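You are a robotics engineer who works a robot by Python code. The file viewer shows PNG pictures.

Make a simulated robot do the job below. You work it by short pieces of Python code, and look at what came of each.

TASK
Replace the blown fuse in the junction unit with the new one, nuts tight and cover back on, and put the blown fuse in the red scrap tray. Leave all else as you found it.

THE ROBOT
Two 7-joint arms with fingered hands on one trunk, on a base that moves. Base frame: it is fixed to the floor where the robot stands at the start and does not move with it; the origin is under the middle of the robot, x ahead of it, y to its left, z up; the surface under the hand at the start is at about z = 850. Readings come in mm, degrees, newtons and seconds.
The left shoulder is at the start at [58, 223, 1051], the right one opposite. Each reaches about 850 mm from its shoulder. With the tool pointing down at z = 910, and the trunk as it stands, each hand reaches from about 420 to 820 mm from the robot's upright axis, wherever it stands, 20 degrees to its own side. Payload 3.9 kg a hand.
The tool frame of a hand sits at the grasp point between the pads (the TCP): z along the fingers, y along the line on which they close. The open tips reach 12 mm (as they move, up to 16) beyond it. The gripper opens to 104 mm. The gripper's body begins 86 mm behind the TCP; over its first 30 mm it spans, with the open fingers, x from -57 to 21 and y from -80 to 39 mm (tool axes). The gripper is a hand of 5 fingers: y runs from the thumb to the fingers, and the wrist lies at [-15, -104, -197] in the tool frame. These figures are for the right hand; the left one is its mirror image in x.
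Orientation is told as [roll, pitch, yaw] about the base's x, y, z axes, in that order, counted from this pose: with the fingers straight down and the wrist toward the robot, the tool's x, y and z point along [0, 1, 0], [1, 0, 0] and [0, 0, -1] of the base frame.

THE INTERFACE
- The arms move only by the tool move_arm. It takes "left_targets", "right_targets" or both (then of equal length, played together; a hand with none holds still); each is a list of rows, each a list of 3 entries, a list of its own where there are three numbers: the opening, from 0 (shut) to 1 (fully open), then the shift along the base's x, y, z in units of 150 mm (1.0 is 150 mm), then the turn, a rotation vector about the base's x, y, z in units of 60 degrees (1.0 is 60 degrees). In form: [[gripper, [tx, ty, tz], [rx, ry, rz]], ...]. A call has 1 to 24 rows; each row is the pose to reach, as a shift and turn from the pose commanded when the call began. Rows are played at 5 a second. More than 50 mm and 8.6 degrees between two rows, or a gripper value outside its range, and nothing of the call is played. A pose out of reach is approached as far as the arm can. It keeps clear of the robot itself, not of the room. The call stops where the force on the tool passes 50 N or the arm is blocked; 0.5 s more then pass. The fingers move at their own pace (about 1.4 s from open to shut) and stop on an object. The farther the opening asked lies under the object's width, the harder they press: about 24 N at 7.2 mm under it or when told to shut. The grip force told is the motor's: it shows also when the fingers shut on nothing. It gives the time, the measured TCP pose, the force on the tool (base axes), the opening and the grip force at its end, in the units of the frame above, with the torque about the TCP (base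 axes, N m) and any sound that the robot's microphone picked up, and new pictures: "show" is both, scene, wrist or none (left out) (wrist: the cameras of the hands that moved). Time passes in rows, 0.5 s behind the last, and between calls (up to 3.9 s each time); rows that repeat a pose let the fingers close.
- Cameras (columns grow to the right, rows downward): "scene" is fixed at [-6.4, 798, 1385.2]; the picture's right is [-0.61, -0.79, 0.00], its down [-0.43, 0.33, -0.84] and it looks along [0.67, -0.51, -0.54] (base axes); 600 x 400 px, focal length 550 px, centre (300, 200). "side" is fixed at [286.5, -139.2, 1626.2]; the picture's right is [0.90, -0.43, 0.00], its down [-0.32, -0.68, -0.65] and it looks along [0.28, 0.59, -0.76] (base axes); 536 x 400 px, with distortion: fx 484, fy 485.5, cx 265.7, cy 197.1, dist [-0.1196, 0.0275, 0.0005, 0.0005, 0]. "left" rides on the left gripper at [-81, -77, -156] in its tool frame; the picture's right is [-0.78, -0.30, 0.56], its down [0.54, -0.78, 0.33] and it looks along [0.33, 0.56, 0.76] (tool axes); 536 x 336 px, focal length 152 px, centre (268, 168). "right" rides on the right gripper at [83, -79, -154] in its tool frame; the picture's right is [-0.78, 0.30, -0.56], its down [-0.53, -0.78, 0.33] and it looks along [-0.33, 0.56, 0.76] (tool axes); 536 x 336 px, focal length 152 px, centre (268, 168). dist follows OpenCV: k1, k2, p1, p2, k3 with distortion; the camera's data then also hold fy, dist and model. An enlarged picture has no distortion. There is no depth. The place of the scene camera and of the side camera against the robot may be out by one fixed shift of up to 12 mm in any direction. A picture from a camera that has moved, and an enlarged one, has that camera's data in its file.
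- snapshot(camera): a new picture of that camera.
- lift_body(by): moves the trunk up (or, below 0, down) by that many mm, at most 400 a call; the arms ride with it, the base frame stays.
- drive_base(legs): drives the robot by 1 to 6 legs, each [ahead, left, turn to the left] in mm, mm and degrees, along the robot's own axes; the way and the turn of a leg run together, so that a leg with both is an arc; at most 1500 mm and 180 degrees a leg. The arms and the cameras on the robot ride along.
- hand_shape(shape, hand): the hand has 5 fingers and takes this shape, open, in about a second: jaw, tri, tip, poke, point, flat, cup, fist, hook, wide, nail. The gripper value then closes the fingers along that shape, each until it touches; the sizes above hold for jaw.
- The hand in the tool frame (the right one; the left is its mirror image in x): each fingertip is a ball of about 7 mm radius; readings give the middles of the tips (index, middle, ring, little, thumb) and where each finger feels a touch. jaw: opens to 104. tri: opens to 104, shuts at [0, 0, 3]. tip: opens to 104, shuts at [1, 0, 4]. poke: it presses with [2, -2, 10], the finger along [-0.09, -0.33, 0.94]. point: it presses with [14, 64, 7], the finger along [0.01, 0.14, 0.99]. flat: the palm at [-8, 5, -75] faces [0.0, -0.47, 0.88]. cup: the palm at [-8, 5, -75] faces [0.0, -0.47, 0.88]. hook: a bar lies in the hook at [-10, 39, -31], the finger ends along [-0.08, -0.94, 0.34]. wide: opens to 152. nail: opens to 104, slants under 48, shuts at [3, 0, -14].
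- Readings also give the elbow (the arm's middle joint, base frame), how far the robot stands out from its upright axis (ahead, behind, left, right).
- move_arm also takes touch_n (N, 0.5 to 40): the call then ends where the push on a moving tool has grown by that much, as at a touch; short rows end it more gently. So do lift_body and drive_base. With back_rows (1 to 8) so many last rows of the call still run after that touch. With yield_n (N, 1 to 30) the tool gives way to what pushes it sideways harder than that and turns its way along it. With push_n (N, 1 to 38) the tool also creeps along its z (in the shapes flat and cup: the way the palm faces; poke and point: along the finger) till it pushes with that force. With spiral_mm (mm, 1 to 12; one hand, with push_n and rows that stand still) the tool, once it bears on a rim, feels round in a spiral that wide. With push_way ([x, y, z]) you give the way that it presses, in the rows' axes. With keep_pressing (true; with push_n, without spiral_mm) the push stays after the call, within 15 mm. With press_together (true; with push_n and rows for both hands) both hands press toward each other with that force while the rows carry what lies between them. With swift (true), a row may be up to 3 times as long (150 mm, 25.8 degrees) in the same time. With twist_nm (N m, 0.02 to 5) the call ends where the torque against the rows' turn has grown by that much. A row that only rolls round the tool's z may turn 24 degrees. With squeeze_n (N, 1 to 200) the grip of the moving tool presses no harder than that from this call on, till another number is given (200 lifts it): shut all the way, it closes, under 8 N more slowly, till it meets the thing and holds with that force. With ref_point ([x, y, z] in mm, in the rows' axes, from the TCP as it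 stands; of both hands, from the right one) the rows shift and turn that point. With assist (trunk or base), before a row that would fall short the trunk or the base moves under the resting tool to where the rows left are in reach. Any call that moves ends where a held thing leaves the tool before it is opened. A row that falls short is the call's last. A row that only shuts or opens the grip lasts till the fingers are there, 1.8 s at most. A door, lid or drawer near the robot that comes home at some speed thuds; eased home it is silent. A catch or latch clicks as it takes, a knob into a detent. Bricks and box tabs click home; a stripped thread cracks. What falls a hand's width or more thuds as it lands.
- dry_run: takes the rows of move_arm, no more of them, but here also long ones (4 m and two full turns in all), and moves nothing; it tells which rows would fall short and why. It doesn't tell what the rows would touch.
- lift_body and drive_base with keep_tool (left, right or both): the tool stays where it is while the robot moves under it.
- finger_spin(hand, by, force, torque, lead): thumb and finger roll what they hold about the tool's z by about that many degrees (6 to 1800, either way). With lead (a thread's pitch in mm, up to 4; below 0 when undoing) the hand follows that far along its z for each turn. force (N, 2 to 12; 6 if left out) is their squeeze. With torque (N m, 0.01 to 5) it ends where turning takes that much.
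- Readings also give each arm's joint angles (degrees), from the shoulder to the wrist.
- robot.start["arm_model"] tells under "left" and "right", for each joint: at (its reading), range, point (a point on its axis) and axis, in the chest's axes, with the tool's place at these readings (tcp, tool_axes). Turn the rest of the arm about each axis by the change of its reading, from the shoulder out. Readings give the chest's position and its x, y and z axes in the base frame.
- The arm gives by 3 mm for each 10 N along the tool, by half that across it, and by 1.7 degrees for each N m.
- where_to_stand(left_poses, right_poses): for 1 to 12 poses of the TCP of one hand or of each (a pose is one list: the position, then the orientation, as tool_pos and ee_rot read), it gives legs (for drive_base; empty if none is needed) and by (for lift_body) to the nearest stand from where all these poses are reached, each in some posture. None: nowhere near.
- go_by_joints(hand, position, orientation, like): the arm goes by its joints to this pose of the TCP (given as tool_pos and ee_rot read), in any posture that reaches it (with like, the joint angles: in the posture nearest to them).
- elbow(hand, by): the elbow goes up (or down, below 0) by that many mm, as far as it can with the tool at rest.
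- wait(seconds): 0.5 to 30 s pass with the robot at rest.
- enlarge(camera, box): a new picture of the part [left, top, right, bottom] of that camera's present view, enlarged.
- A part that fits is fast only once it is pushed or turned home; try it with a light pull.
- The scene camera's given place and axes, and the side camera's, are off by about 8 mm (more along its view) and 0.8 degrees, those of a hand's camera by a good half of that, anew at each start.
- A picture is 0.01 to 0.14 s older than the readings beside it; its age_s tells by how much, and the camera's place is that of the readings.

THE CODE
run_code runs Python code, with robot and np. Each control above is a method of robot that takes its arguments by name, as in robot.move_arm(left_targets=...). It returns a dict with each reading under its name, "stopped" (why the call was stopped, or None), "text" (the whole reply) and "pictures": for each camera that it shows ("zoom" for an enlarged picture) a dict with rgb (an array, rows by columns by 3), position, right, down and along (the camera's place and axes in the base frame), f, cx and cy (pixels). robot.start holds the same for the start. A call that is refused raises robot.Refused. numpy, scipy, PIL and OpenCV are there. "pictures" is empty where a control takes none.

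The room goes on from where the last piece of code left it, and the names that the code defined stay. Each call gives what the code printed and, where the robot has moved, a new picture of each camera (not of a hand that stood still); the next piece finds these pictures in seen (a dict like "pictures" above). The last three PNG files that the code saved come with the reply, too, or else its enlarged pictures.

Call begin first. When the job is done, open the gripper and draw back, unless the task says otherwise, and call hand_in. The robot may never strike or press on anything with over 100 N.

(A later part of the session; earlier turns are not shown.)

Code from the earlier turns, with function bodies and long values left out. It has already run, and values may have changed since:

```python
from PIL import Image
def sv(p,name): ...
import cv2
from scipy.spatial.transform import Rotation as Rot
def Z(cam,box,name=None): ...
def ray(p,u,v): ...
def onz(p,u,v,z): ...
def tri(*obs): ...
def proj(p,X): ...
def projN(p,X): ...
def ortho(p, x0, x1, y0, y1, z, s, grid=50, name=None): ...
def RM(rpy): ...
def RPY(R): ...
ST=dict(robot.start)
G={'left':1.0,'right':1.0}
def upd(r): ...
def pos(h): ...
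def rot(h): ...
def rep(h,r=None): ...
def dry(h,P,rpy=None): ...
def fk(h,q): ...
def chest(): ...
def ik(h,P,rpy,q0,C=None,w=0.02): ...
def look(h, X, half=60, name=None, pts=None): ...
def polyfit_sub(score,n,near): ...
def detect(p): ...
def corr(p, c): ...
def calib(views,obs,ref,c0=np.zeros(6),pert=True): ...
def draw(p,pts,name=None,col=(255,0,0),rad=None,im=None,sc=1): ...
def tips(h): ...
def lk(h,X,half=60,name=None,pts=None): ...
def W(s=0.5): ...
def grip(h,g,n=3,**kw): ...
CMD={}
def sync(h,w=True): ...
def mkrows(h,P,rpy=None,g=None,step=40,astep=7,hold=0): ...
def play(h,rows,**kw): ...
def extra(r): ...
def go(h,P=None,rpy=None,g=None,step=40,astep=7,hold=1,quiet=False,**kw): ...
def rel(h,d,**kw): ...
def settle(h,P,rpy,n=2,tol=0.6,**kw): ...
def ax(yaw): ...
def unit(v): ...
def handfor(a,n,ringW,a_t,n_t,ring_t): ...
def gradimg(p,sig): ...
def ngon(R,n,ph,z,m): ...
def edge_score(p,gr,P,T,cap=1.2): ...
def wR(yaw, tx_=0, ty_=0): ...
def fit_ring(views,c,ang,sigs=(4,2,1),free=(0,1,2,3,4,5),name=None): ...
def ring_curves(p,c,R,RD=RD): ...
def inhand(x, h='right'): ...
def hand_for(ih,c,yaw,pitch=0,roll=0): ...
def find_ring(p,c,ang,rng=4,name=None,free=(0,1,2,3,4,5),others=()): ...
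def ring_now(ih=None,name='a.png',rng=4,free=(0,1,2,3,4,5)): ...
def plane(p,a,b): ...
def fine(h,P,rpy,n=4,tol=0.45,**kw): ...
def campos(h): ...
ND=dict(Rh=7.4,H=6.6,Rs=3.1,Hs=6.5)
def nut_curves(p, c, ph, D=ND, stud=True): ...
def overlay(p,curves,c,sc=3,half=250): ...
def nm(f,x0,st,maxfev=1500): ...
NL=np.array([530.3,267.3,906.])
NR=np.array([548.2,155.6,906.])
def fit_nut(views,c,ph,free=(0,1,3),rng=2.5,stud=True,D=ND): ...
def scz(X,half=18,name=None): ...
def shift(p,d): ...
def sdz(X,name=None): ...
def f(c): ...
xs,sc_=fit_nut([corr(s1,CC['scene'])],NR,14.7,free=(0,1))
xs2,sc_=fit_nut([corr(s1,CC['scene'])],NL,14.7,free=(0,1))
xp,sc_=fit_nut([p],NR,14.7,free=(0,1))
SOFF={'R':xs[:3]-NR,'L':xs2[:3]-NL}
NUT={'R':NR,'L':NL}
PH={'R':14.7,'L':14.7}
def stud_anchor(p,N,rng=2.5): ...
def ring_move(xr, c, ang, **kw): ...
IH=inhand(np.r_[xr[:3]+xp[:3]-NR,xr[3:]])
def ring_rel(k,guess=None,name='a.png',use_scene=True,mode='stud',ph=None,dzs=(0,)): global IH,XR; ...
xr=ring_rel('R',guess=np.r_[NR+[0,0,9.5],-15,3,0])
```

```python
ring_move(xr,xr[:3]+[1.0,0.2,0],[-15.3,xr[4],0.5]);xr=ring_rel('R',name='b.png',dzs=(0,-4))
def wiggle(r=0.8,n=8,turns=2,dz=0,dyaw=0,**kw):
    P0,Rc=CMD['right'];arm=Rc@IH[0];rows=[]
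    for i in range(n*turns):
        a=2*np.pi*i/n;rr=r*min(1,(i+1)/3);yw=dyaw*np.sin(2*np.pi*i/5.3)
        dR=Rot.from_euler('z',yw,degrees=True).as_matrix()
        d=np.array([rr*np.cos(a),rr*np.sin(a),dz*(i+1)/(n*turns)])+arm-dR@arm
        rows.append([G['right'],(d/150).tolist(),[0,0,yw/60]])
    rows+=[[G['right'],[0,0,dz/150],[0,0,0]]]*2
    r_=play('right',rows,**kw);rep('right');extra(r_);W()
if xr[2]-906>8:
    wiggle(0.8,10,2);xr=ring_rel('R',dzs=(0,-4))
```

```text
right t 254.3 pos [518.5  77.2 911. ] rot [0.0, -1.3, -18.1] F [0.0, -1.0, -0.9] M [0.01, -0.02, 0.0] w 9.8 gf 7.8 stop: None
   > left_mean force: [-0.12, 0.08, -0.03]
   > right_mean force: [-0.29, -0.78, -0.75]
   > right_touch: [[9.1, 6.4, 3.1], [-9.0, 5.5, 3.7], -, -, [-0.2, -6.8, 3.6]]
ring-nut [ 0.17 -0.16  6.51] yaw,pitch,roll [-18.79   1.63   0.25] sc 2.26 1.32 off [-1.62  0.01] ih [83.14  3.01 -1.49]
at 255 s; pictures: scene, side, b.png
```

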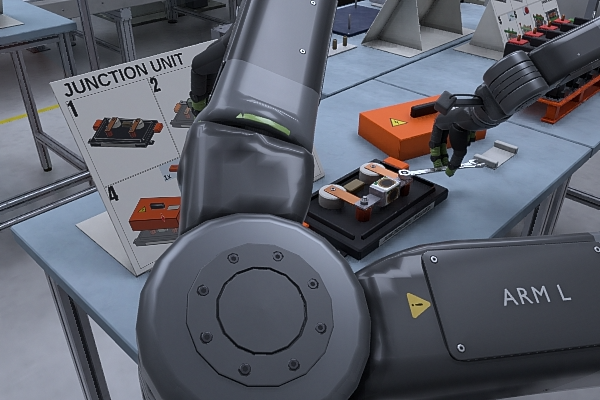

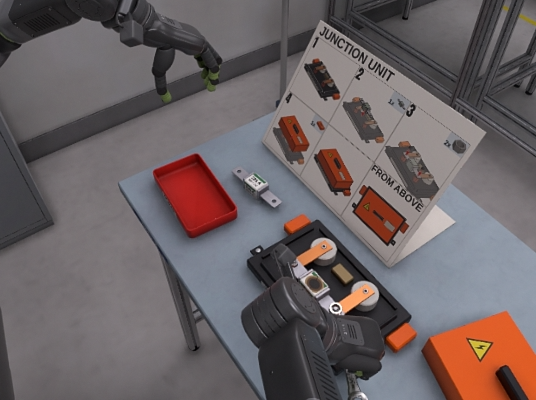

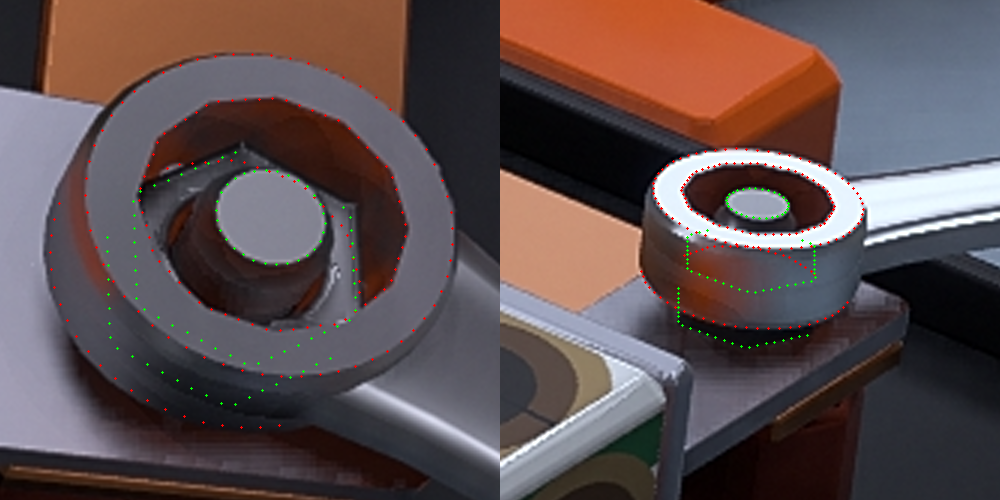

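```python
wiggle(0.3,6,1,dz=-3.5,dyaw=0.5)
xr=ring_rel('R',dzs=(0,3))
```

```text
right t 256.7 pos [518.8  77.8 908. ] rot [-0.2, -1.2, -18.1] F [0.2, -1.5, -0.1] M [0.01, -0.02, -0.03] w 9.8 gf 8.0 stop: None
   > right_touch: [[8.7, 6.8, 3.1], [-9.1, 5.5, 4.5], -, -, [0.0, -7.3, 3.5]]
ring-nut [ 0.14 -0.25  4.38] yaw,pitch,roll [-13.02   2.05  -0.06] sc 2.05 1.25 off [0.21 0.48] ih [83.4   3.62 -2.5 ]
at 257 s; pictures: scene, right, side, a.png
```

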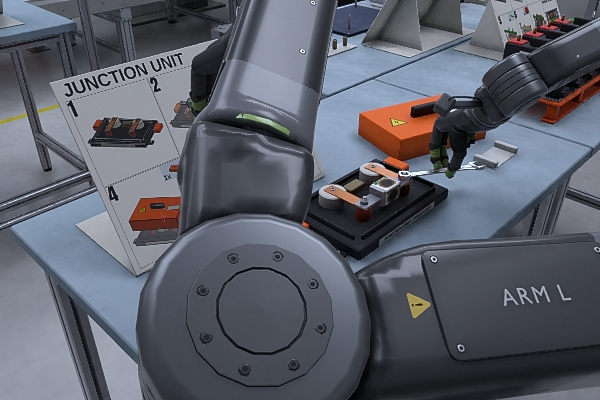

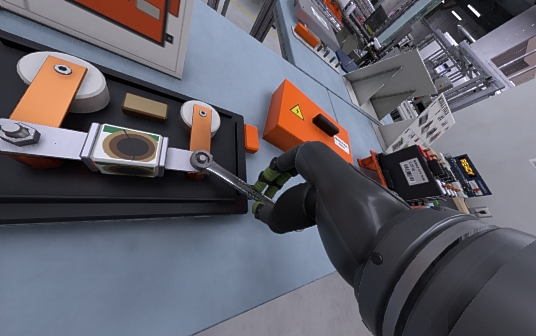

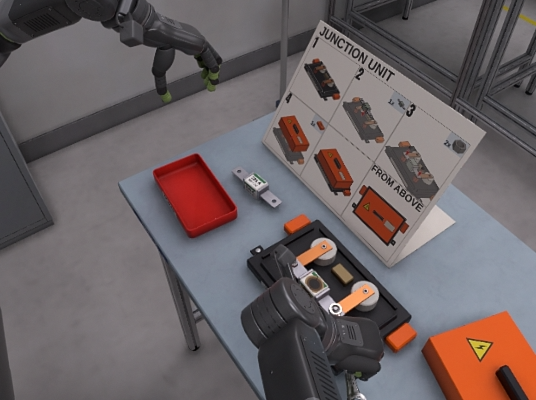

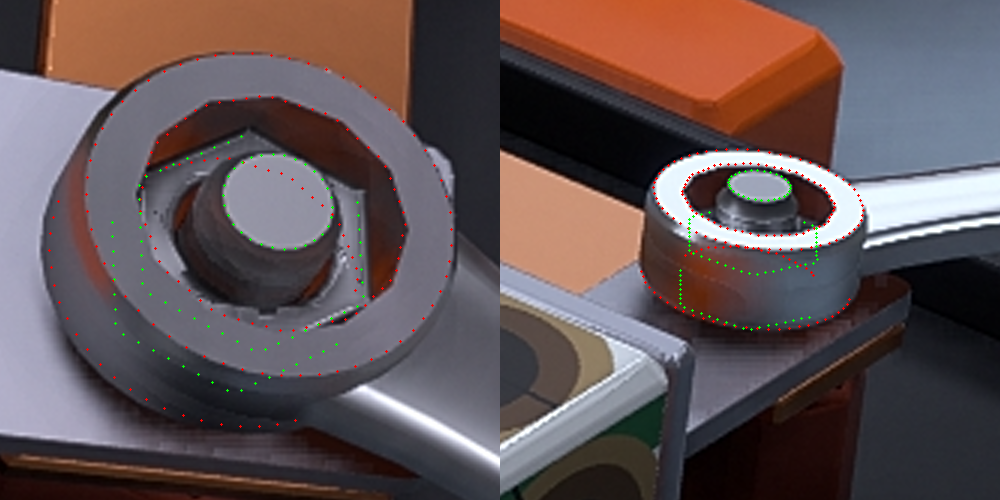

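```python
def turn(deg,astep=1.0,hold=3,dz=0,**kw):
    P0,Rc=CMD['right'];arm=Rc@ARM;n=max(1,int(np.ceil(abs(deg)/astep)));rows=[]
    for i in range(1,n+1):
        yw=deg*i/n;dR=Rot.from_euler('z',yw,degrees=True).as_matrix();d=arm-dR@arm+[0,0,dz*i/n]
        rows.append([G['right'],(d/150).tolist(),[0,0,yw/60]])
    r=play('right',rows+[rows[-1]]*hold,**kw)
    F=np.array(r.get('right_mean force',r['right_wrist_force']));Ft=rot('right').T@F
    M=np.array(r['right_moment']);tq=np.cross(-(rot('right')@ARM)/1000,F)[2]+M[2]
    print('yaw',ST['right_ee_rot'][2],'pos',pos('right'),'F tool',Ft,'Mz',M[2],'torque %.2f'%tq,'w',ST['right_grip_width'],'gf',ST['right_grasp_force'],'stop',r['stopped'])
    print('    tips',[ST['right_fingertips'][i] for i in(0,1,4)],r.get('right_touch'),r.get('heard'))
    return r
ARM=IH[0].copy()
for i in range(4):
    r=turn(2.5,touch_n=12)
    if r['stopped']:break
print(r.keys())
xr=ring_rel('R',guess=np.r_[NR+[0,0,4.4],ST['right_ee_rot'][2],2,0]);scz(pos('right')+rot('right')@[35,0,0],name='b.png');
```

```text
yaw -15.4 pos [522.4  76.6 907.5] F tool [-0.1  0.   0.9] Mz 0.03 torque 0.03 w 9.8 gf 8.1 stop None
    tips [[9.4, 12.6, 4.0], [-9.0, 12.0, 3.8], [0.2, -12.5, 2.9]] [[9.4, 6.9, 2.7], [-9.3, 5.9, 4.4], None, None, [-0.2, -7.2, 3.5]] None
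yaw -13.0 pos [526.7  76.5 907.7] F tool [-0.8  0.3  0.5] Mz 0.0 torque 0.03 w 11.4 gf 7.6 stop None
    tips [[7.7, 11.1, 3.7], [-8.0, 11.3, 3.8], [-0.2, -13.3, 1.7]] [[7.6, 6.3, 3.4], [-8.0, 6.1, 2.9], None, None, [-0.8, -8.0, 2.4]] None
yaw -10.3 pos [531.1  73.4 907.7] F tool [ 0.5 -0.   0.7] Mz -0.01 torque -0.01 w 9.4 gf 7.4 stop None
    tips [[7.7, 11.1, 3.7], [-8.0, 11.3, 3.8], [-0.6, -13.0, 3.0]] [[7.1, 5.6, 3.2], [-8.0, 6.0, 3.9], None, None, [0.1, -7.4, 3.2]] None
yaw -8.0 pos [534.2  73.  909. ] F tool [ 1.7 -0.3  0.8] Mz -0.01 torque -0.04 w 8.7 gf 8.1 stop None
    tips [[9.0, 11.3, 3.8], [-8.0, 11.3, 3.8], [-0.6, -13.0, 3.0]] [[8.9, 5.1, 4.8], [-8.6, 5.9, 4.9], None, None, [-0.2, -7.5, 3.0]] None
dict_keys(['stopped', 'text', 't', 'left_tool_pos', 'left_ee_rot', 'left_wrist_force', 'left_mean force', 'left_moment', 'left_grip_width', 'left_grasp_force', 'left_shape', 'left_fingertips', 'left_joint angles', 'left_elbow', 'right_tool_pos', 'right_ee_rot', 'right_wrist_force', 'right_mean force', 'right_moment', 'right_grip_width', 'right_grasp_force', 'right_shape', 'right_fingertips', 'right_touch', 'right_joint angles', 'right_elbow', "right joints allow a turn about the tool's z of", 'trunk travel left (down, up)', 'robot x, y, heading', 'stands out', 'chest position', 'chest axes', 'pictures', 'short'])
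ring-nut [ 0.   -0.13  3.26] yaw,pitch,roll [-7.21  1.17  0.3 ] sc 2.05 1.27 off [-0.27 -0.17] ih [83.41  2.15 -0.22]
at 263 s; pictures: scene, right, side, a.png, b.png
```

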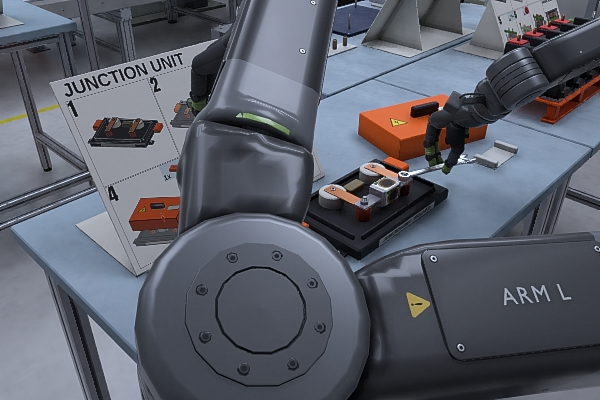

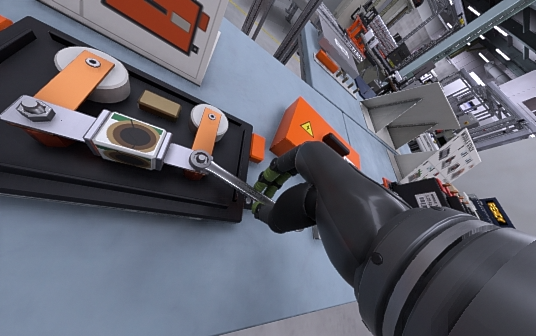

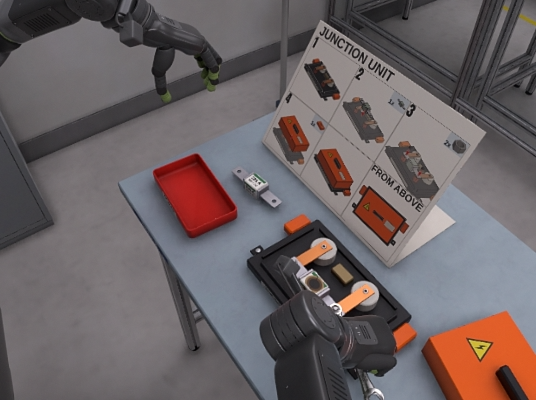

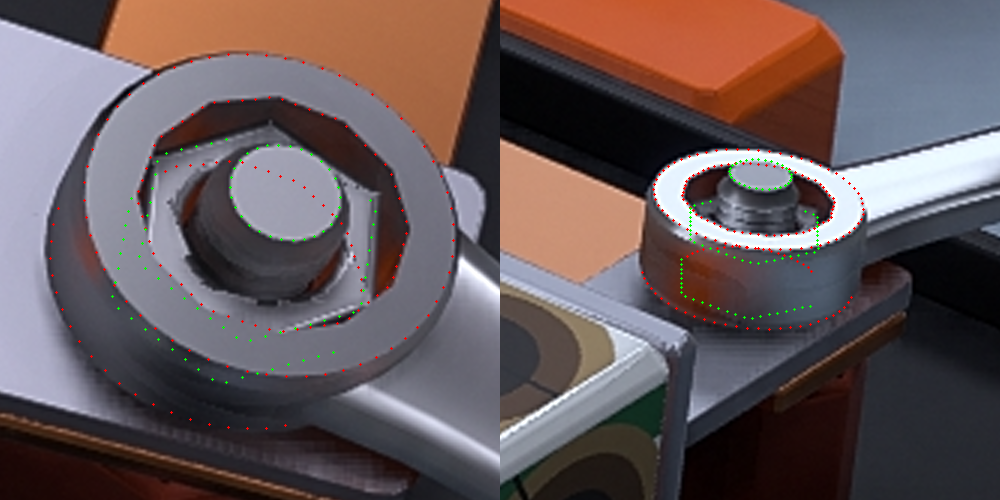

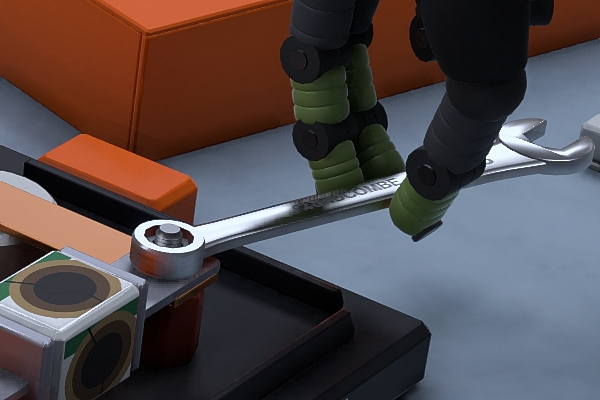

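```python
for i in range(5):
    r=turn(2.5,touch_n=10)
    if r['stopped'] or abs((rot('right').T@np.array(r['right_mean force']))[1])>5:break
xr=ring_rel('R',guess=np.r_[NR+[0,0,3.3],ST['right_ee_rot'][2],1,0]);scz(pos('right')+rot('right')@[35,0,0],name='b.png');
```

```text
yaw -5.5 pos [537.7  73.  908.3] F tool [1.9 0.  0.2] Mz -0.02 torque -0.03 w 8.7 gf 8.2 stop None
    tips [[9.0, 11.3, 3.8], [-8.0, 11.3, 3.8], [-0.6, -13.0, 3.0]] [[8.1, 6.1, 3.9], [-7.9, 5.5, 4.1], None, None, [0.5, -7.3, 3.5]] None
yaw -3.0 pos [539.7  72.2 906.7] F tool [ 2.  -0.1  0.4] Mz 0.0 torque -0.01 w 8.7 gf 7.6 stop None
    tips [[9.0, 11.8, 3.9], [-8.0, 11.3, 3.8], [-0.6, -13.0, 3.0]] [[8.5, 8.2, 3.9], [-8.3, 6.2, 3.9], None, None, [-0.1, -6.3, 3.1]] None
yaw -0.6 pos [544.3  71.1 908.1] F tool [2.8 0.1 0.3] Mz -0.02 torque -0.02 w 8.7 gf 7.9 stop None
    tips [[9.0, 11.8, 3.9], [-8.0, 11.3, 3.8], [-0.6, -13.0, 3.0]] [[9.1, 4.9, 3.8], [-7.6, 5.8, 4.4], None, None, [-0.4, -6.5, 3.3]] None
yaw 2.2 pos [547.3  72.  907.7] F tool [ 2.4 -0.1  0.4] Mz -0.01 torque -0.03 w 8.7 gf 8.0 stop None
    tips [[9.0, 11.8, 3.9], [-8.0, 11.3, 3.8], [-0.6, -13.0, 3.0]] [[9.6, 7.1, 4.3], [-8.7, 5.8, 4.7], None, None, [-0.1, -7.2, 3.3]] None
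yaw 4.3 pos [551.3  70.3 907.4] F tool [ 2.9 -0.2  0.5] Mz -0.01 torque -0.03 w 8.7 gf 8.0 stop None
    tips [[9.0, 11.8, 3.9], [-8.0, 11.3, 3.8], [-0.6, -13.0, 3.0]] [[8.4, 7.1, 3.6], [-7.8, 6.3, 3.8], None, None, [0.0, -7.2, 2.7]] None
ring-nut [ 0.03 -0.18  3.31] yaw,pitch,roll [3.46 0.88 0.4 ] sc 2.28 1.38 off [-0.64  1.25] ih [86.4   2.81 -2.01]
at 270 s; pictures: scene, right, side, a.png, b.png
```

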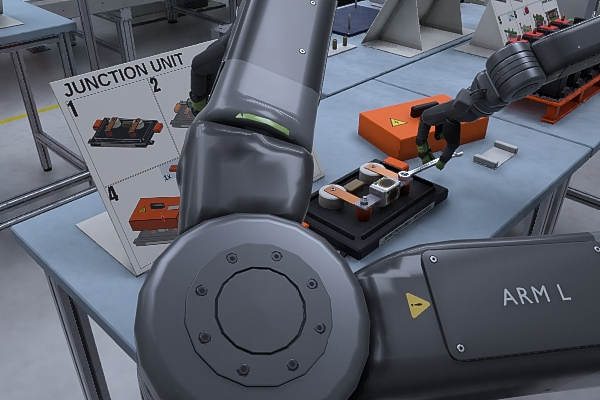

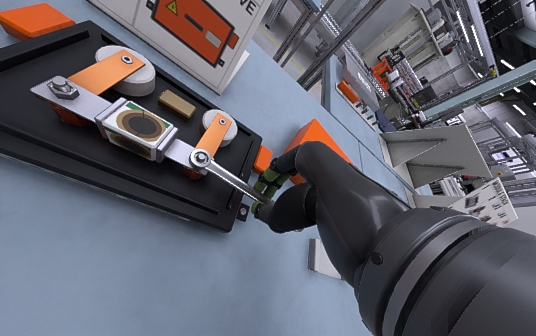

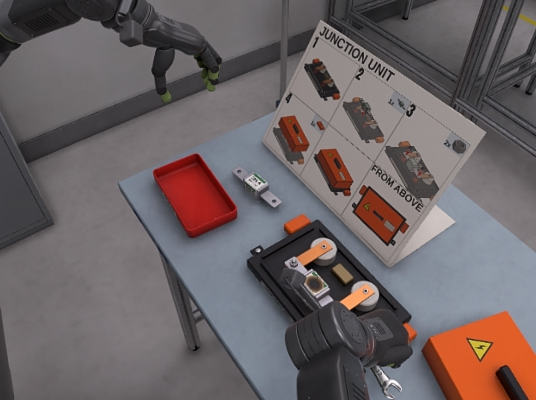

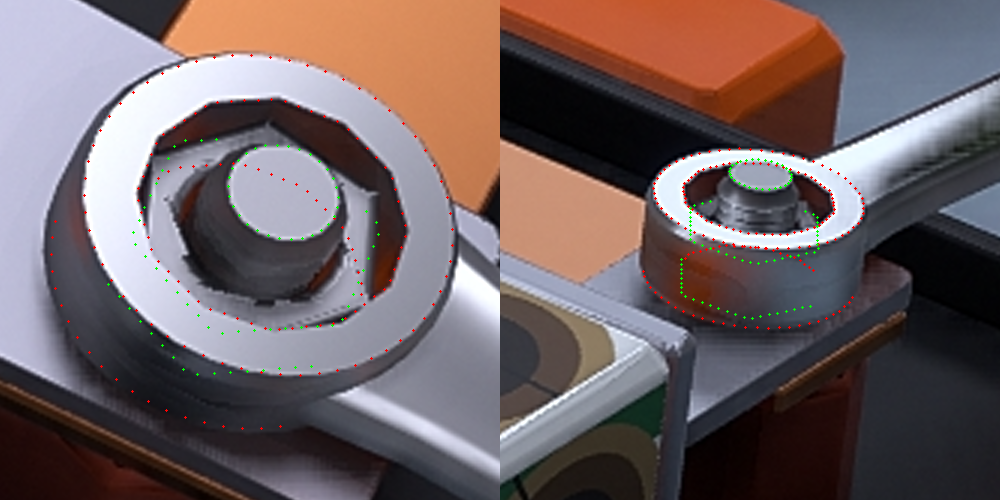

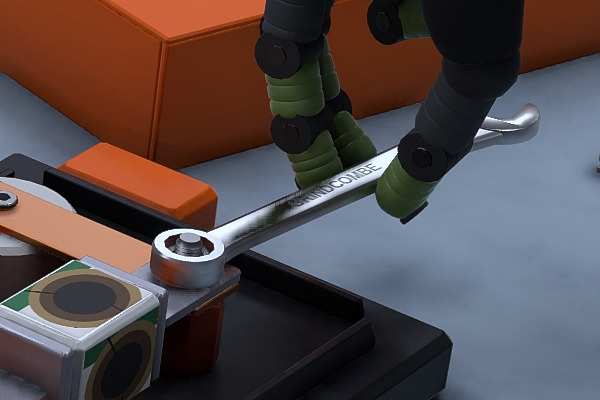

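```python
def nut_phase(k,p=None,name=None,dz=0):
    N=NUT[k]
    if p is None: p=lk('right',N+[0,0,3],half=14)
    off,sn=stud_anchor(p,N);q=shift(p,off);gr=gradimg(q,1.0);res=[]
    for ph in np.arange(0,60,1.):
        P,T=ngon(ND['Rh'],6,ph,dz,8);res.append(edge_score(q,gr,P+N,T).mean())
    ph=float(np.argmax(res))
    if name:
        im=ortho(q,N[0]-13,N[0]+13,N[1]-13,N[1]+13,N[2]+dz,20,0)
        for a in np.radians(ph+np.arange(6)*60): cv2.circle(im,(int(260-20*7.2*np.sin(a)),int(260-20*7.2*np.cos(a))),3,(0,255,0),-1)
        Image.fromarray(im).save(name)
    return ph,round(max(res),2),round(float(np.median(res)),2)
print(nut_phase('R',name='a.png'))
```

```text
(31.0, np.float64(0.89), 0.71)
at 270 s; pictures: a.png
```

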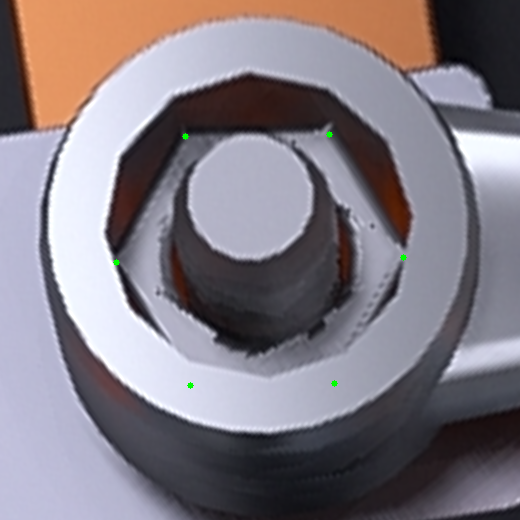

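```python
ARM=np.array([84.5,2.8,-1])
rel('right',rot('right')@[1.0,0,0],hold=2,quiet=True)
for i in range(9):
    r=turn(-3,touch_n=6)
    if r['stopped'] or abs((rot('right').T@np.array(r['right_mean force']))[1])>3:break
print(nut_phase('R',name='a.png'));scz(pos('right')+rot('right')@[35,0,0],name='b.png');
```

```text
yaw 1.7 pos [547.1  73.5 907.8] F tool [ 0.1 -0.2  0.7] Mz -0.01 torque -0.03 w 8.7 gf 8.3 stop None
    tips [[9.0, 11.8, 3.9], [-8.0, 11.3, 3.8], [-0.6, -13.0, 3.0]] [[9.0, 6.8, 3.4], [-7.9, 5.7, 3.4], None, None, [-0.1, -6.9, 4.0]] None
yaw -1.4 pos [542.6  72.2 908.2] F tool [-0.2  0.3  0.6] Mz 0.01 torque 0.03 w 9.3 gf 7.6 stop None
    tips [[9.0, 11.8, 3.9], [-9.7, 12.5, 4.1], [-0.6, -13.0, 3.0]] [[9.7, 7.1, 4.4], [-8.9, 6.3, 4.4], None, None, [-0.7, -6.8, 3.2]] None
yaw -4.2 pos [536.9  73.3 906.1] F tool [0.2 0.2 0.5] Mz 0.0 torque 0.02 w 10.8 gf 8.7 stop None
    tips [[8.9, 11.9, 2.4], [-9.7, 12.5, 4.1], [-0.6, -13.0, 3.0]] [[8.8, 6.7, 3.3], [-7.8, 6.0, 3.7], None, None, [0.1, -6.8, 3.4]] None
yaw -7.5 pos [533.2  73.6 906.1] F tool [0.2 0.4 0.5] Mz 0.01 torque 0.04 w 10.9 gf 8.2 stop None
    tips [[8.4, 11.1, 3.0], [-9.3, 10.7, 4.1], [-0.6, -13.0, 3.0]] [[8.8, 6.2, 2.7], [-9.1, 5.1, 4.0], None, None, [0.4, -7.3, 2.5]] None
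yaw -10.5 pos [530.1  73.1 907.4] F tool [1.  0.4 0.3] Mz 0.0 torque 0.03 w 9.1 gf 7.8 stop None
    tips [[9.1, 10.7, 4.2], [-9.3, 10.7, 4.1], [-0.6, -13.0, 3.0]] [[8.5, 5.6, 4.3], [-8.7, 5.8, 4.0], None, None, [0.7, -6.7, 3.2]] None
yaw -13.2 pos [524.2  75.  907.4] F tool [0.7 0.6 0.5] Mz -0.07 torque -0.02 w 9.1 gf 8.5 stop None
    tips [[9.1, 10.7, 4.2], [-9.3, 10.7, 4.1], [-0.6, -13.0, 3.0]] [[8.7, 7.2, 4.1], [-7.3, 6.1, 4.2], None, None, [0.3, -7.5, 3.3]] None
yaw -16.4 pos [521.3  76.8 906.7] F tool [-0.2  0.6  0.2] Mz 0.0 torque 0.05 w 9.1 gf 8.1 stop None
    tips [[9.1, 10.7, 4.2], [-9.3, 10.7, 4.1], [-0.6, -13.0, 3.0]] [[8.8, 5.7, 3.8], [-8.9, 6.0, 4.4], None, None, [0.3, -8.1, 1.9]] None
yaw -19.3 pos [517.8  77.7 907.8] F tool [0.2 0.7 0.7] Mz -0.04 torque 0.02 w 9.1 gf 8.0 stop None
    tips [[9.1, 10.7, 4.2], [-9.3, 10.7, 4.1], [-0.6, -13.0, 3.0]] [[9.6, 5.7, 5.2], [-8.9, 6.1, 4.4], None, None, [-0.2, -6.9, 2.9]] None
yaw -22.6 pos [513.4  79.4 908.4] F tool [1.1 0.2 0.8] Mz -0.02 torque -0.00 w 7.9 gf 8.2 stop None
    tips [[9.1, 10.7, 4.2], [-9.1, 11.3, 5.3], [-0.6, -13.0, 3.0]] [[9.0, 5.8, 3.8], [-9.2, 6.5, 5.1], None, None, [-1.0, -7.0, 3.1]] None
(9.0, np.float64(0.73), 0.57)
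at 284 s; pictures: scene, right, side, a.png, b.png
```

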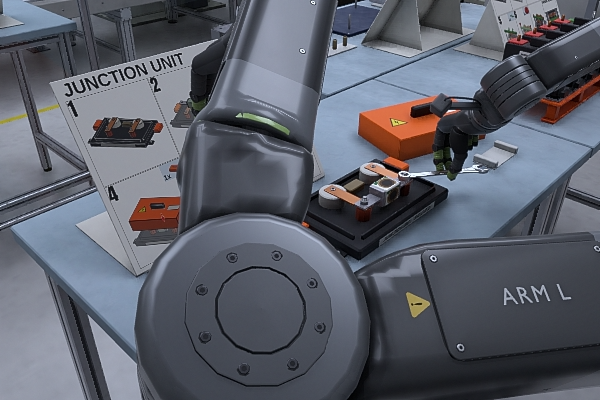

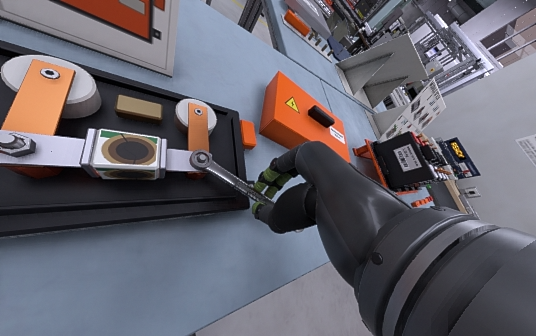

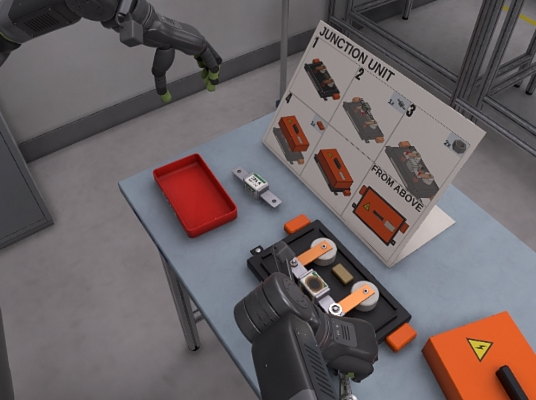

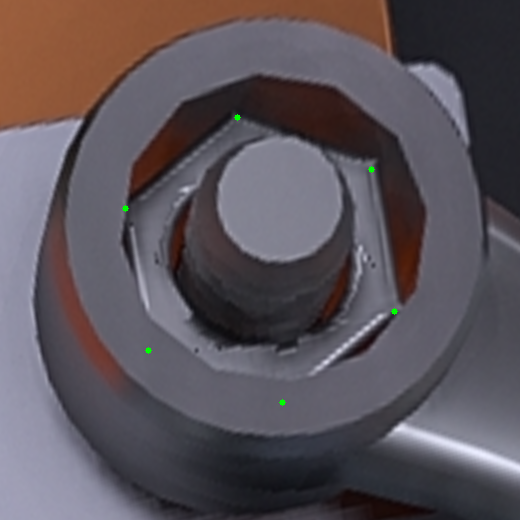

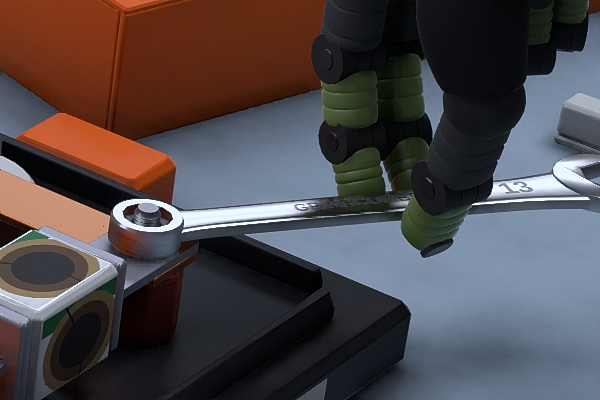

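```python
def turn(deg,astep=1.0,hold=3,dz=0,**kw):
    P0,Rc=CMD['right'];arm=Rc@ARM;n=max(1,int(np.ceil(abs(deg)/astep)));rows=[]
    for i in range(1,n+1):
        yw=deg*i/n;dR=Rot.from_euler('z',yw,degrees=True).as_matrix();d=arm-dR@arm+[0,0,dz*i/n]
        rows.append([G['right'],(d/150).tolist(),[0,0,yw/60]])
    r=play('right',rows+[rows[-1]]*hold,**kw)
    F=np.array(r.get('right_mean force',r['right_wrist_force']));Ft=rot('right').T@F
    M=np.array(r['right_moment']);tq=np.cross(-(rot('right')@ARM)/1000,F)[2]+M[2];r['Ft']=Ft
    print('yaw',ST['right_ee_rot'][2],'F tool',Ft,'Mz',M[2],'torque %.2f'%tq,'w',ST['right_grip_width'],'gf',ST['right_grasp_force'],'tipsy',[ST['right_fingertips'][i][1:] for i in(0,1,4)],r['stopped'] or '',r.get('heard') or '')
    return r
for i in range(12):
    r=turn(-4,touch_n=6)
    if r['stopped'] or r['short'] or abs(r['Ft'][1])>2.5:break
print(nut_phase('R',name='a.png'));scz(pos('right')+rot('right')@[35,0,0],name='b.png');
```

```text
yaw -26.3 F tool [1.6 0.5 0.2] Mz 0.0 torque 0.04 w 7.9 gf 8.1 tipsy [[10.7, 4.2], [11.3, 5.3], [-13.0, 3.0]]  
yaw -30.3 F tool [1.2 0.4 0.6] Mz -0.02 torque 0.01 w 9.1 gf 7.8 tipsy [[10.7, 4.2], [10.7, 3.8], [-13.0, 3.0]]  
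yaw -34.4 F tool [-1.1  0.9  0.4] Mz -0.04 torque 0.04 w 9.1 gf 8.8 tipsy [[10.7, 4.2], [10.7, 3.8], [-12.8, 2.2]]  
yaw -38.4 F tool [-0.9  0.9  0.6] Mz -0.02 torque 0.06 w 8.8 gf 8.3 tipsy [[10.7, 4.2], [10.7, 3.8], [-12.4, 3.6]]  
yaw -42.3 F tool [-0.7  1.3  0.4] Mz -0.05 torque 0.06 w 8.7 gf 8.4 tipsy [[10.7, 4.2], [10.7, 3.8], [-12.4, 3.6]]  
yaw -46.3 F tool [-0.6  1.1  0. ] Mz -0.04 torque 0.05 w 8.7 gf 7.7 tipsy [[10.7, 4.2], [10.7, 3.8], [-12.4, 3.6]]  
yaw -50.5 F tool [-0.5  1.6  0.5] Mz -0.04 torque 0.10 w 8.7 gf 7.9 tipsy [[10.7, 4.2], [10.7, 3.8], [-12.4, 3.6]]  
yaw -54.3 F tool [-1.2  1.6 -0.1] Mz 0.0 torque 0.14 w 8.7 gf 8.2 tipsy [[10.7, 4.2], [10.7, 3.8], [-12.4, 3.6]]  
yaw -58.6 F tool [-0.9  1.6  0.3] Mz -0.05 torque 0.09 w 8.7 gf 7.6 tipsy [[10.7, 4.2], [10.7, 3.8], [-12.4, 3.6]]  
yaw -62.2 F tool [-1.3  1.6  0.4] Mz 0.0 torque 0.14 w 10.2 gf 7.6 tipsy [[10.8, 4.1], [10.7, 3.8], [-12.4, 3.6]]  
yaw -66.3 F tool [-1.4  2.2  0.4] Mz -0.02 torque 0.17 w 9.7 gf 8.6 tipsy [[10.8, 4.1], [10.7, 3.8], [-12.4, 3.6]]  
yaw -70.2 F tool [-1.2  2.4 -0.6] Mz 0.03 torque 0.23 w 9.8 gf 8.2 tipsy [[10.8, 4.1], [10.7, 3.8], [-12.4, 3.6]]  
(22.0, np.float64(0.94), 0.7)
at 303 s; pictures: scene, right, side, a.png, b.png
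```

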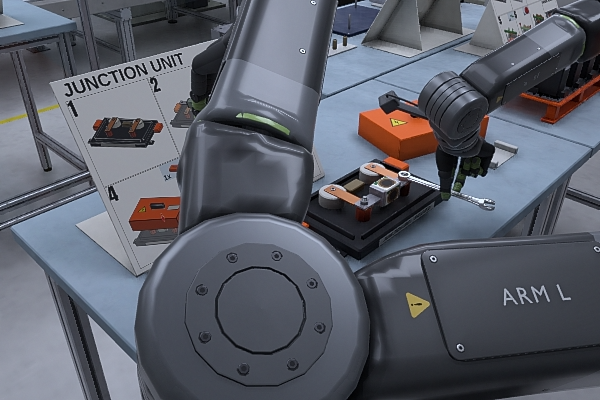

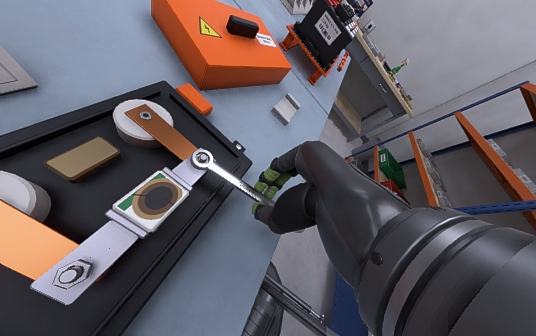

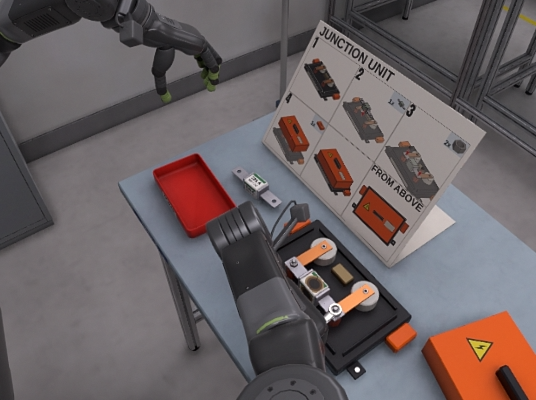

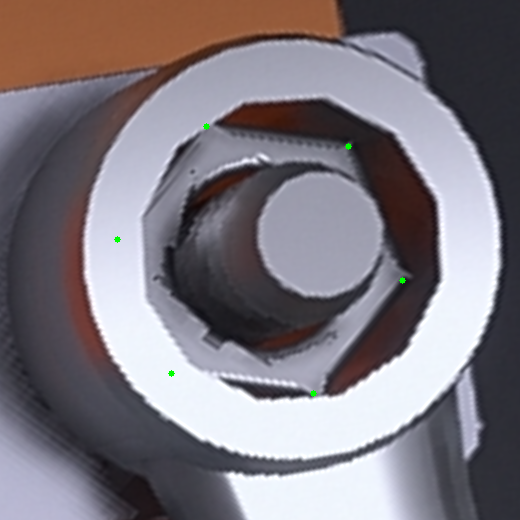

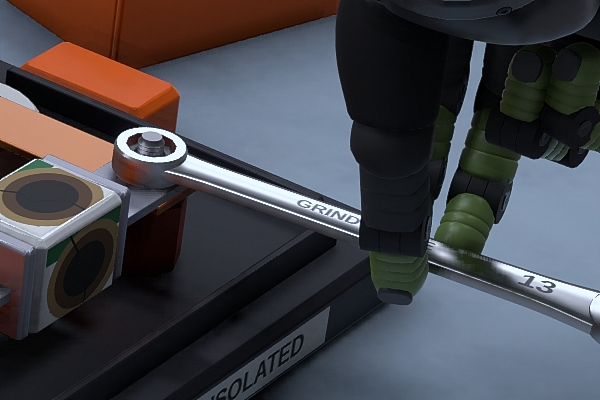

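```python
for i in range(8):
    r=turn(10.5,astep=1.5,touch_n=8)
    if r['stopped'] or r['short']:break
print(nut_phase('R',name='a.png'));scz(pos('right')+rot('right')@[35,0,0],name='b.png');
```

```text
yaw -59.8 F tool [-1.  -1.   0.3] Mz 0.01 torque -0.08 w 9.8 gf 8.2 tipsy [[10.4, 3.1], [10.7, 3.8], [-14.1, 3.5]]  
yaw -49.6 F tool [ 0.2 -0.9  0.2] Mz 0.01 torque -0.07 w 9.1 gf 7.1 tipsy [[11.5, 4.5], [10.4, 4.8], [-14.1, 3.5]]  
yaw -39.0 F tool [ 0.8 -0.9  0.2] Mz -0.04 torque -0.12 w 9.5 gf 7.5 tipsy [[11.5, 4.5], [11.2, 3.1], [-13.0, 2.6]]  
yaw -28.6 F tool [ 0.1 -0.3  0.5] Mz 0.01 torque -0.01 w 9.5 gf 7.9 tipsy [[11.5, 4.5], [11.2, 3.1], [-13.0, 2.6]]  
yaw -17.7 F tool [-0.5 -0.4  0.7] Mz -0.01 torque -0.04 w 9.6 gf 7.7 tipsy [[11.5, 4.5], [11.2, 3.1], [-13.0, 2.6]]  
yaw -7.6 F tool [-0.2  0.   0.9] Mz -0.01 torque -0.00 w 9.2 gf 8.4 tipsy [[11.5, 4.5], [11.0, 3.7], [-13.9, 2.2]]  
yaw 3.0 F tool [ 2.  -0.1  0.2] Mz -0.02 torque -0.03 w 9.1 gf 8.0 tipsy [[11.5, 4.5], [11.0, 3.7], [-13.1, 2.8]]  
yaw 13.6 F tool [2.4 0.2 0.5] Mz -0.01 torque 0.00 w 9.1 gf 8.0 tipsy [[11.5, 4.5], [11.0, 3.7], [-13.1, 2.8]]  
(41.0, np.float64(0.84), 0.72)
at 321 s; pictures: scene, right, side, a.png, b.png
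```

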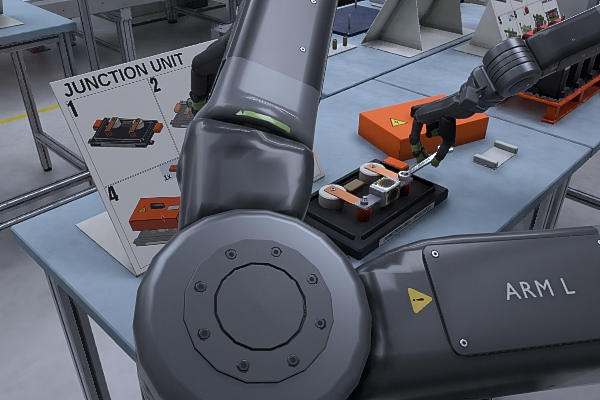

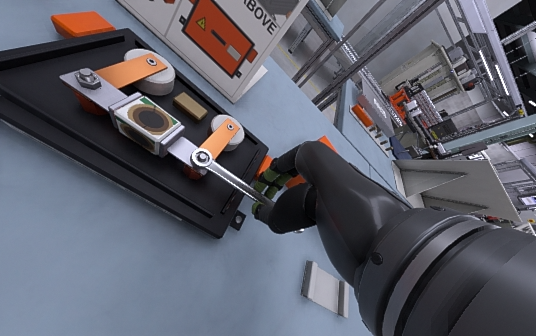

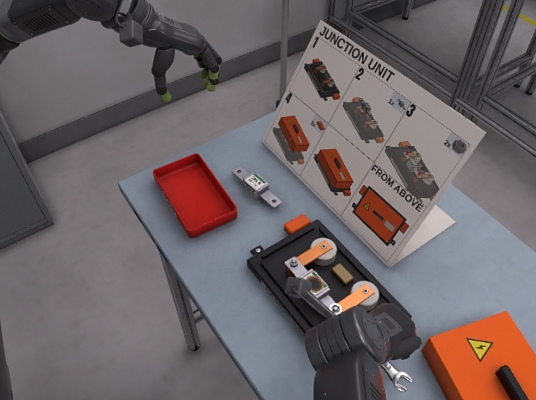

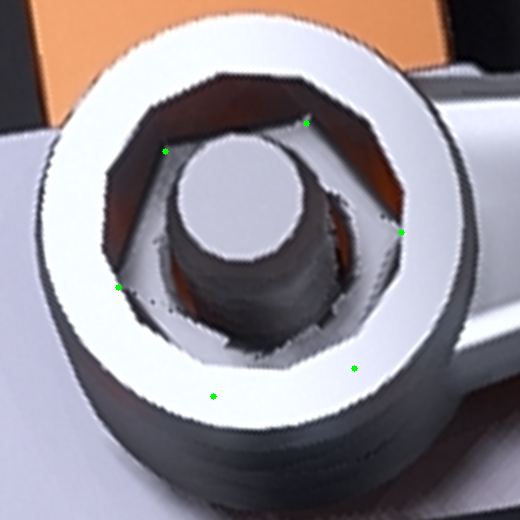

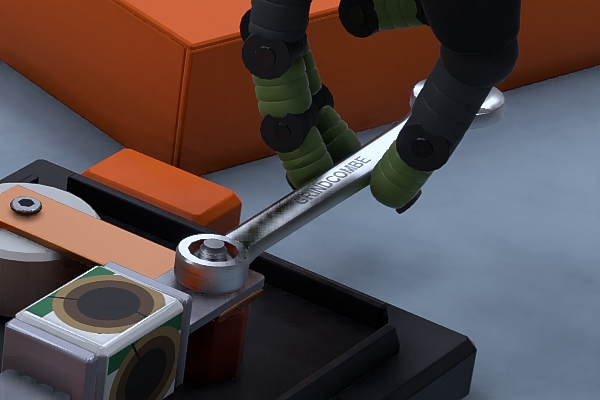

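```python
def null_force(k=0.35,n=3,tol=0.6):
    for i in range(n):
        r=W(0.8);F=np.array(r['right_mean force']);F[2]=0
        if np.linalg.norm(F)<tol:break
        rel('right',F*k,hold=1,quiet=True)
    print('F',F)
null_force()
PH['R']=41
wiggle(0.3,6,1,dz=5,dyaw=0.5)
xr=ring_rel('R',guess=np.r_[NR+[0,0,7],ST['right_ee_rot'][2],0,0],dzs=(0,-3,2),name='b.png')
rel('right',[0,0,13],step=2,hold=2,touch_n=3);W()
xr=ring_rel('R',mode='nut',dzs=(0,-3,3))
```

```text
F [0.1 0.3 0. ]
right t 325.0 pos [563.9  76.1 913. ] rot [0.0, -1.2, 13.6] F [0.5, 0.5, -0.9] M [0.01, 0.02, 0.01] w 8.8 gf 8.5 stop: None
   > right_touch: [[9.2, 6.4, 3.6], [-9.5, 6.3, 3.8], -, -, [-0.8, -7.8, 2.6]]
ring-nut [ 0.11 -0.07  7.37] yaw,pitch,roll [13.02  0.93  0.84] sc 2.59 1.56 off [-0.55  1.9 ] ih [82.82  3.54 -0.2 ]
right t 327.5 pos [565.1  75.6 925.6] rot [0.0, -1.2, 13.6] F [-0.5, -0.7, -0.7] M [0.0, 0.0, -0.01] w 9.0 gf 7.8 stop: None
   > left_mean force: [0.04, -0.11, -0.18]
   > right_mean force: [0.0, 0.05, -0.63]
   > right_touch: [[7.9, 6.7, 4.0], [-8.5, 5.5, 4.1], -, -, [-0.6, -8.6, 3.0]]
ring-nut [-1.35 -1.04 20.23] yaw,pitch,roll [12.65  1.03 -0.8 ] sc 2.28 0.66 off [-0.32  0.16] ih [81.25  0.66 -0.51]
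at 328 s; pictures: scene, right, side, b.png, a.png
```

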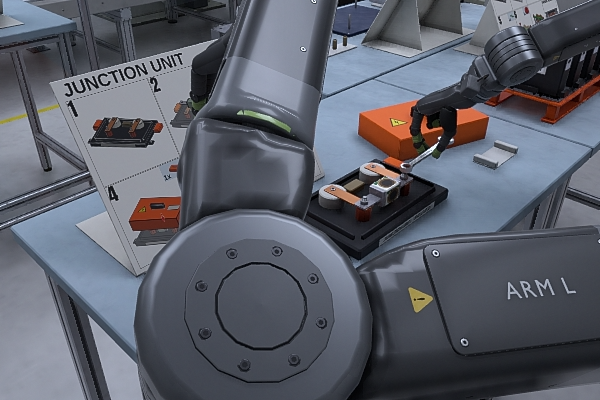

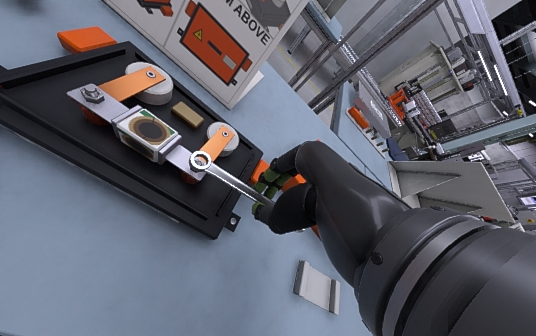

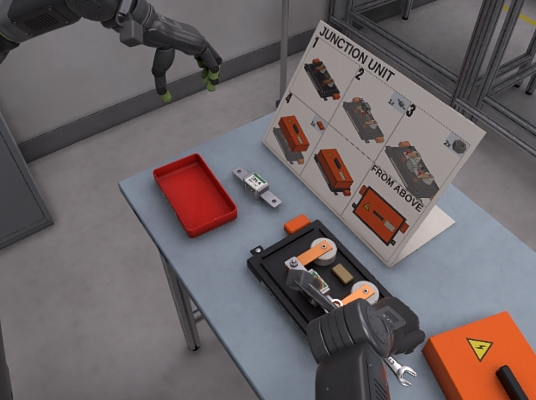

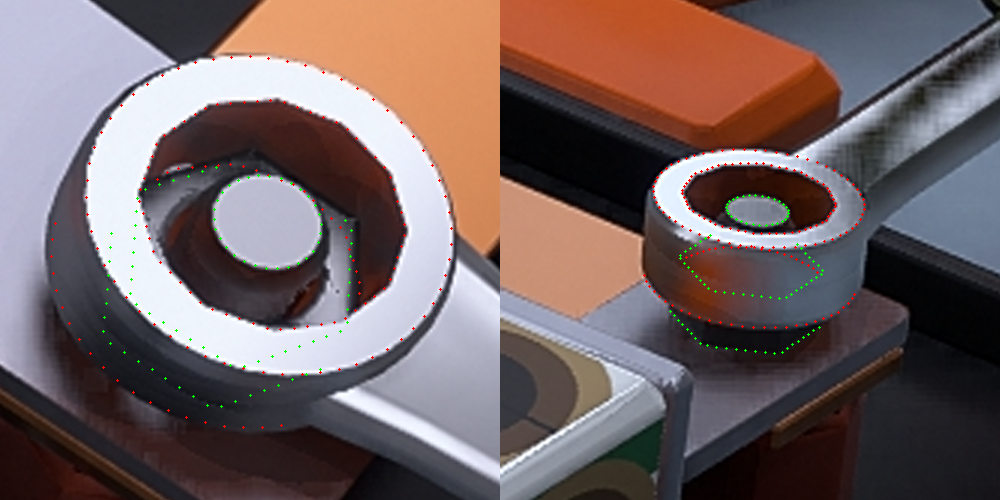

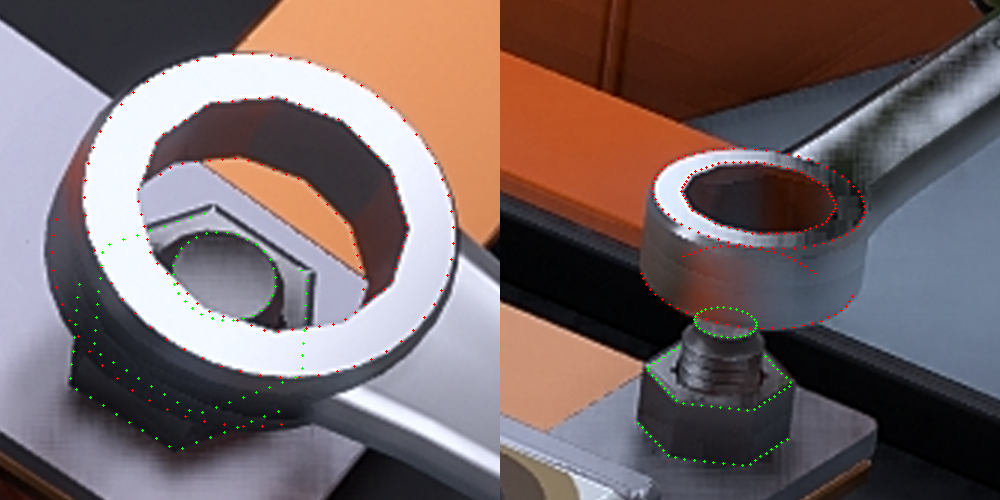

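```python
IH=(np.array([83.3,2.8,-0.5]),IH[1])
rel('right',[0,0,20],step=7,quiet=True)
P,R=hand_for(IH,NL+[0,0,40],-75.3);print(P,RPY(R))
go('right',P,R,step=15,astep=5,quiet=True)
go('right',P-[0,0,20],R,step=6,hold=2);W();print(ST['right_joint angles'])
xr=ring_rel('L',mode='nut');scz(NL,name='b.png');
```

```text
[449.3 247.5 947. ] [ -1.   -0.4 -74.3]
right t 334.3 pos [448.8 246.3 927.3] rot [-1.1, -0.4, -74.3] F [0.0, -0.4, -0.9] M [0.01, -0.01, 0.02] w 8.8 gf 8.3 stop: None
   > left_mean force: [0.05, 0.02, -0.15]
   > right_mean force: [0.12, 0.19, -0.61]
   > right_touch: [[9.0, 5.8, 3.7], [-8.0, 6.1, 5.2], -, -, [0.1, -8.0, 3.2]]
[96.6, -11.5, -103.2, 70.3, -96.8, 112.3, -27.1]
ring-nut [ 1.6   2.76 20.22] yaw,pitch,roll [-74.63  -0.4    0.08] sc 2.61 0.71 off [-1.18 -1.64] ih [84.85  0.87 -0.44]
at 335 s; pictures: scene, right, side, a.png, b.png
```

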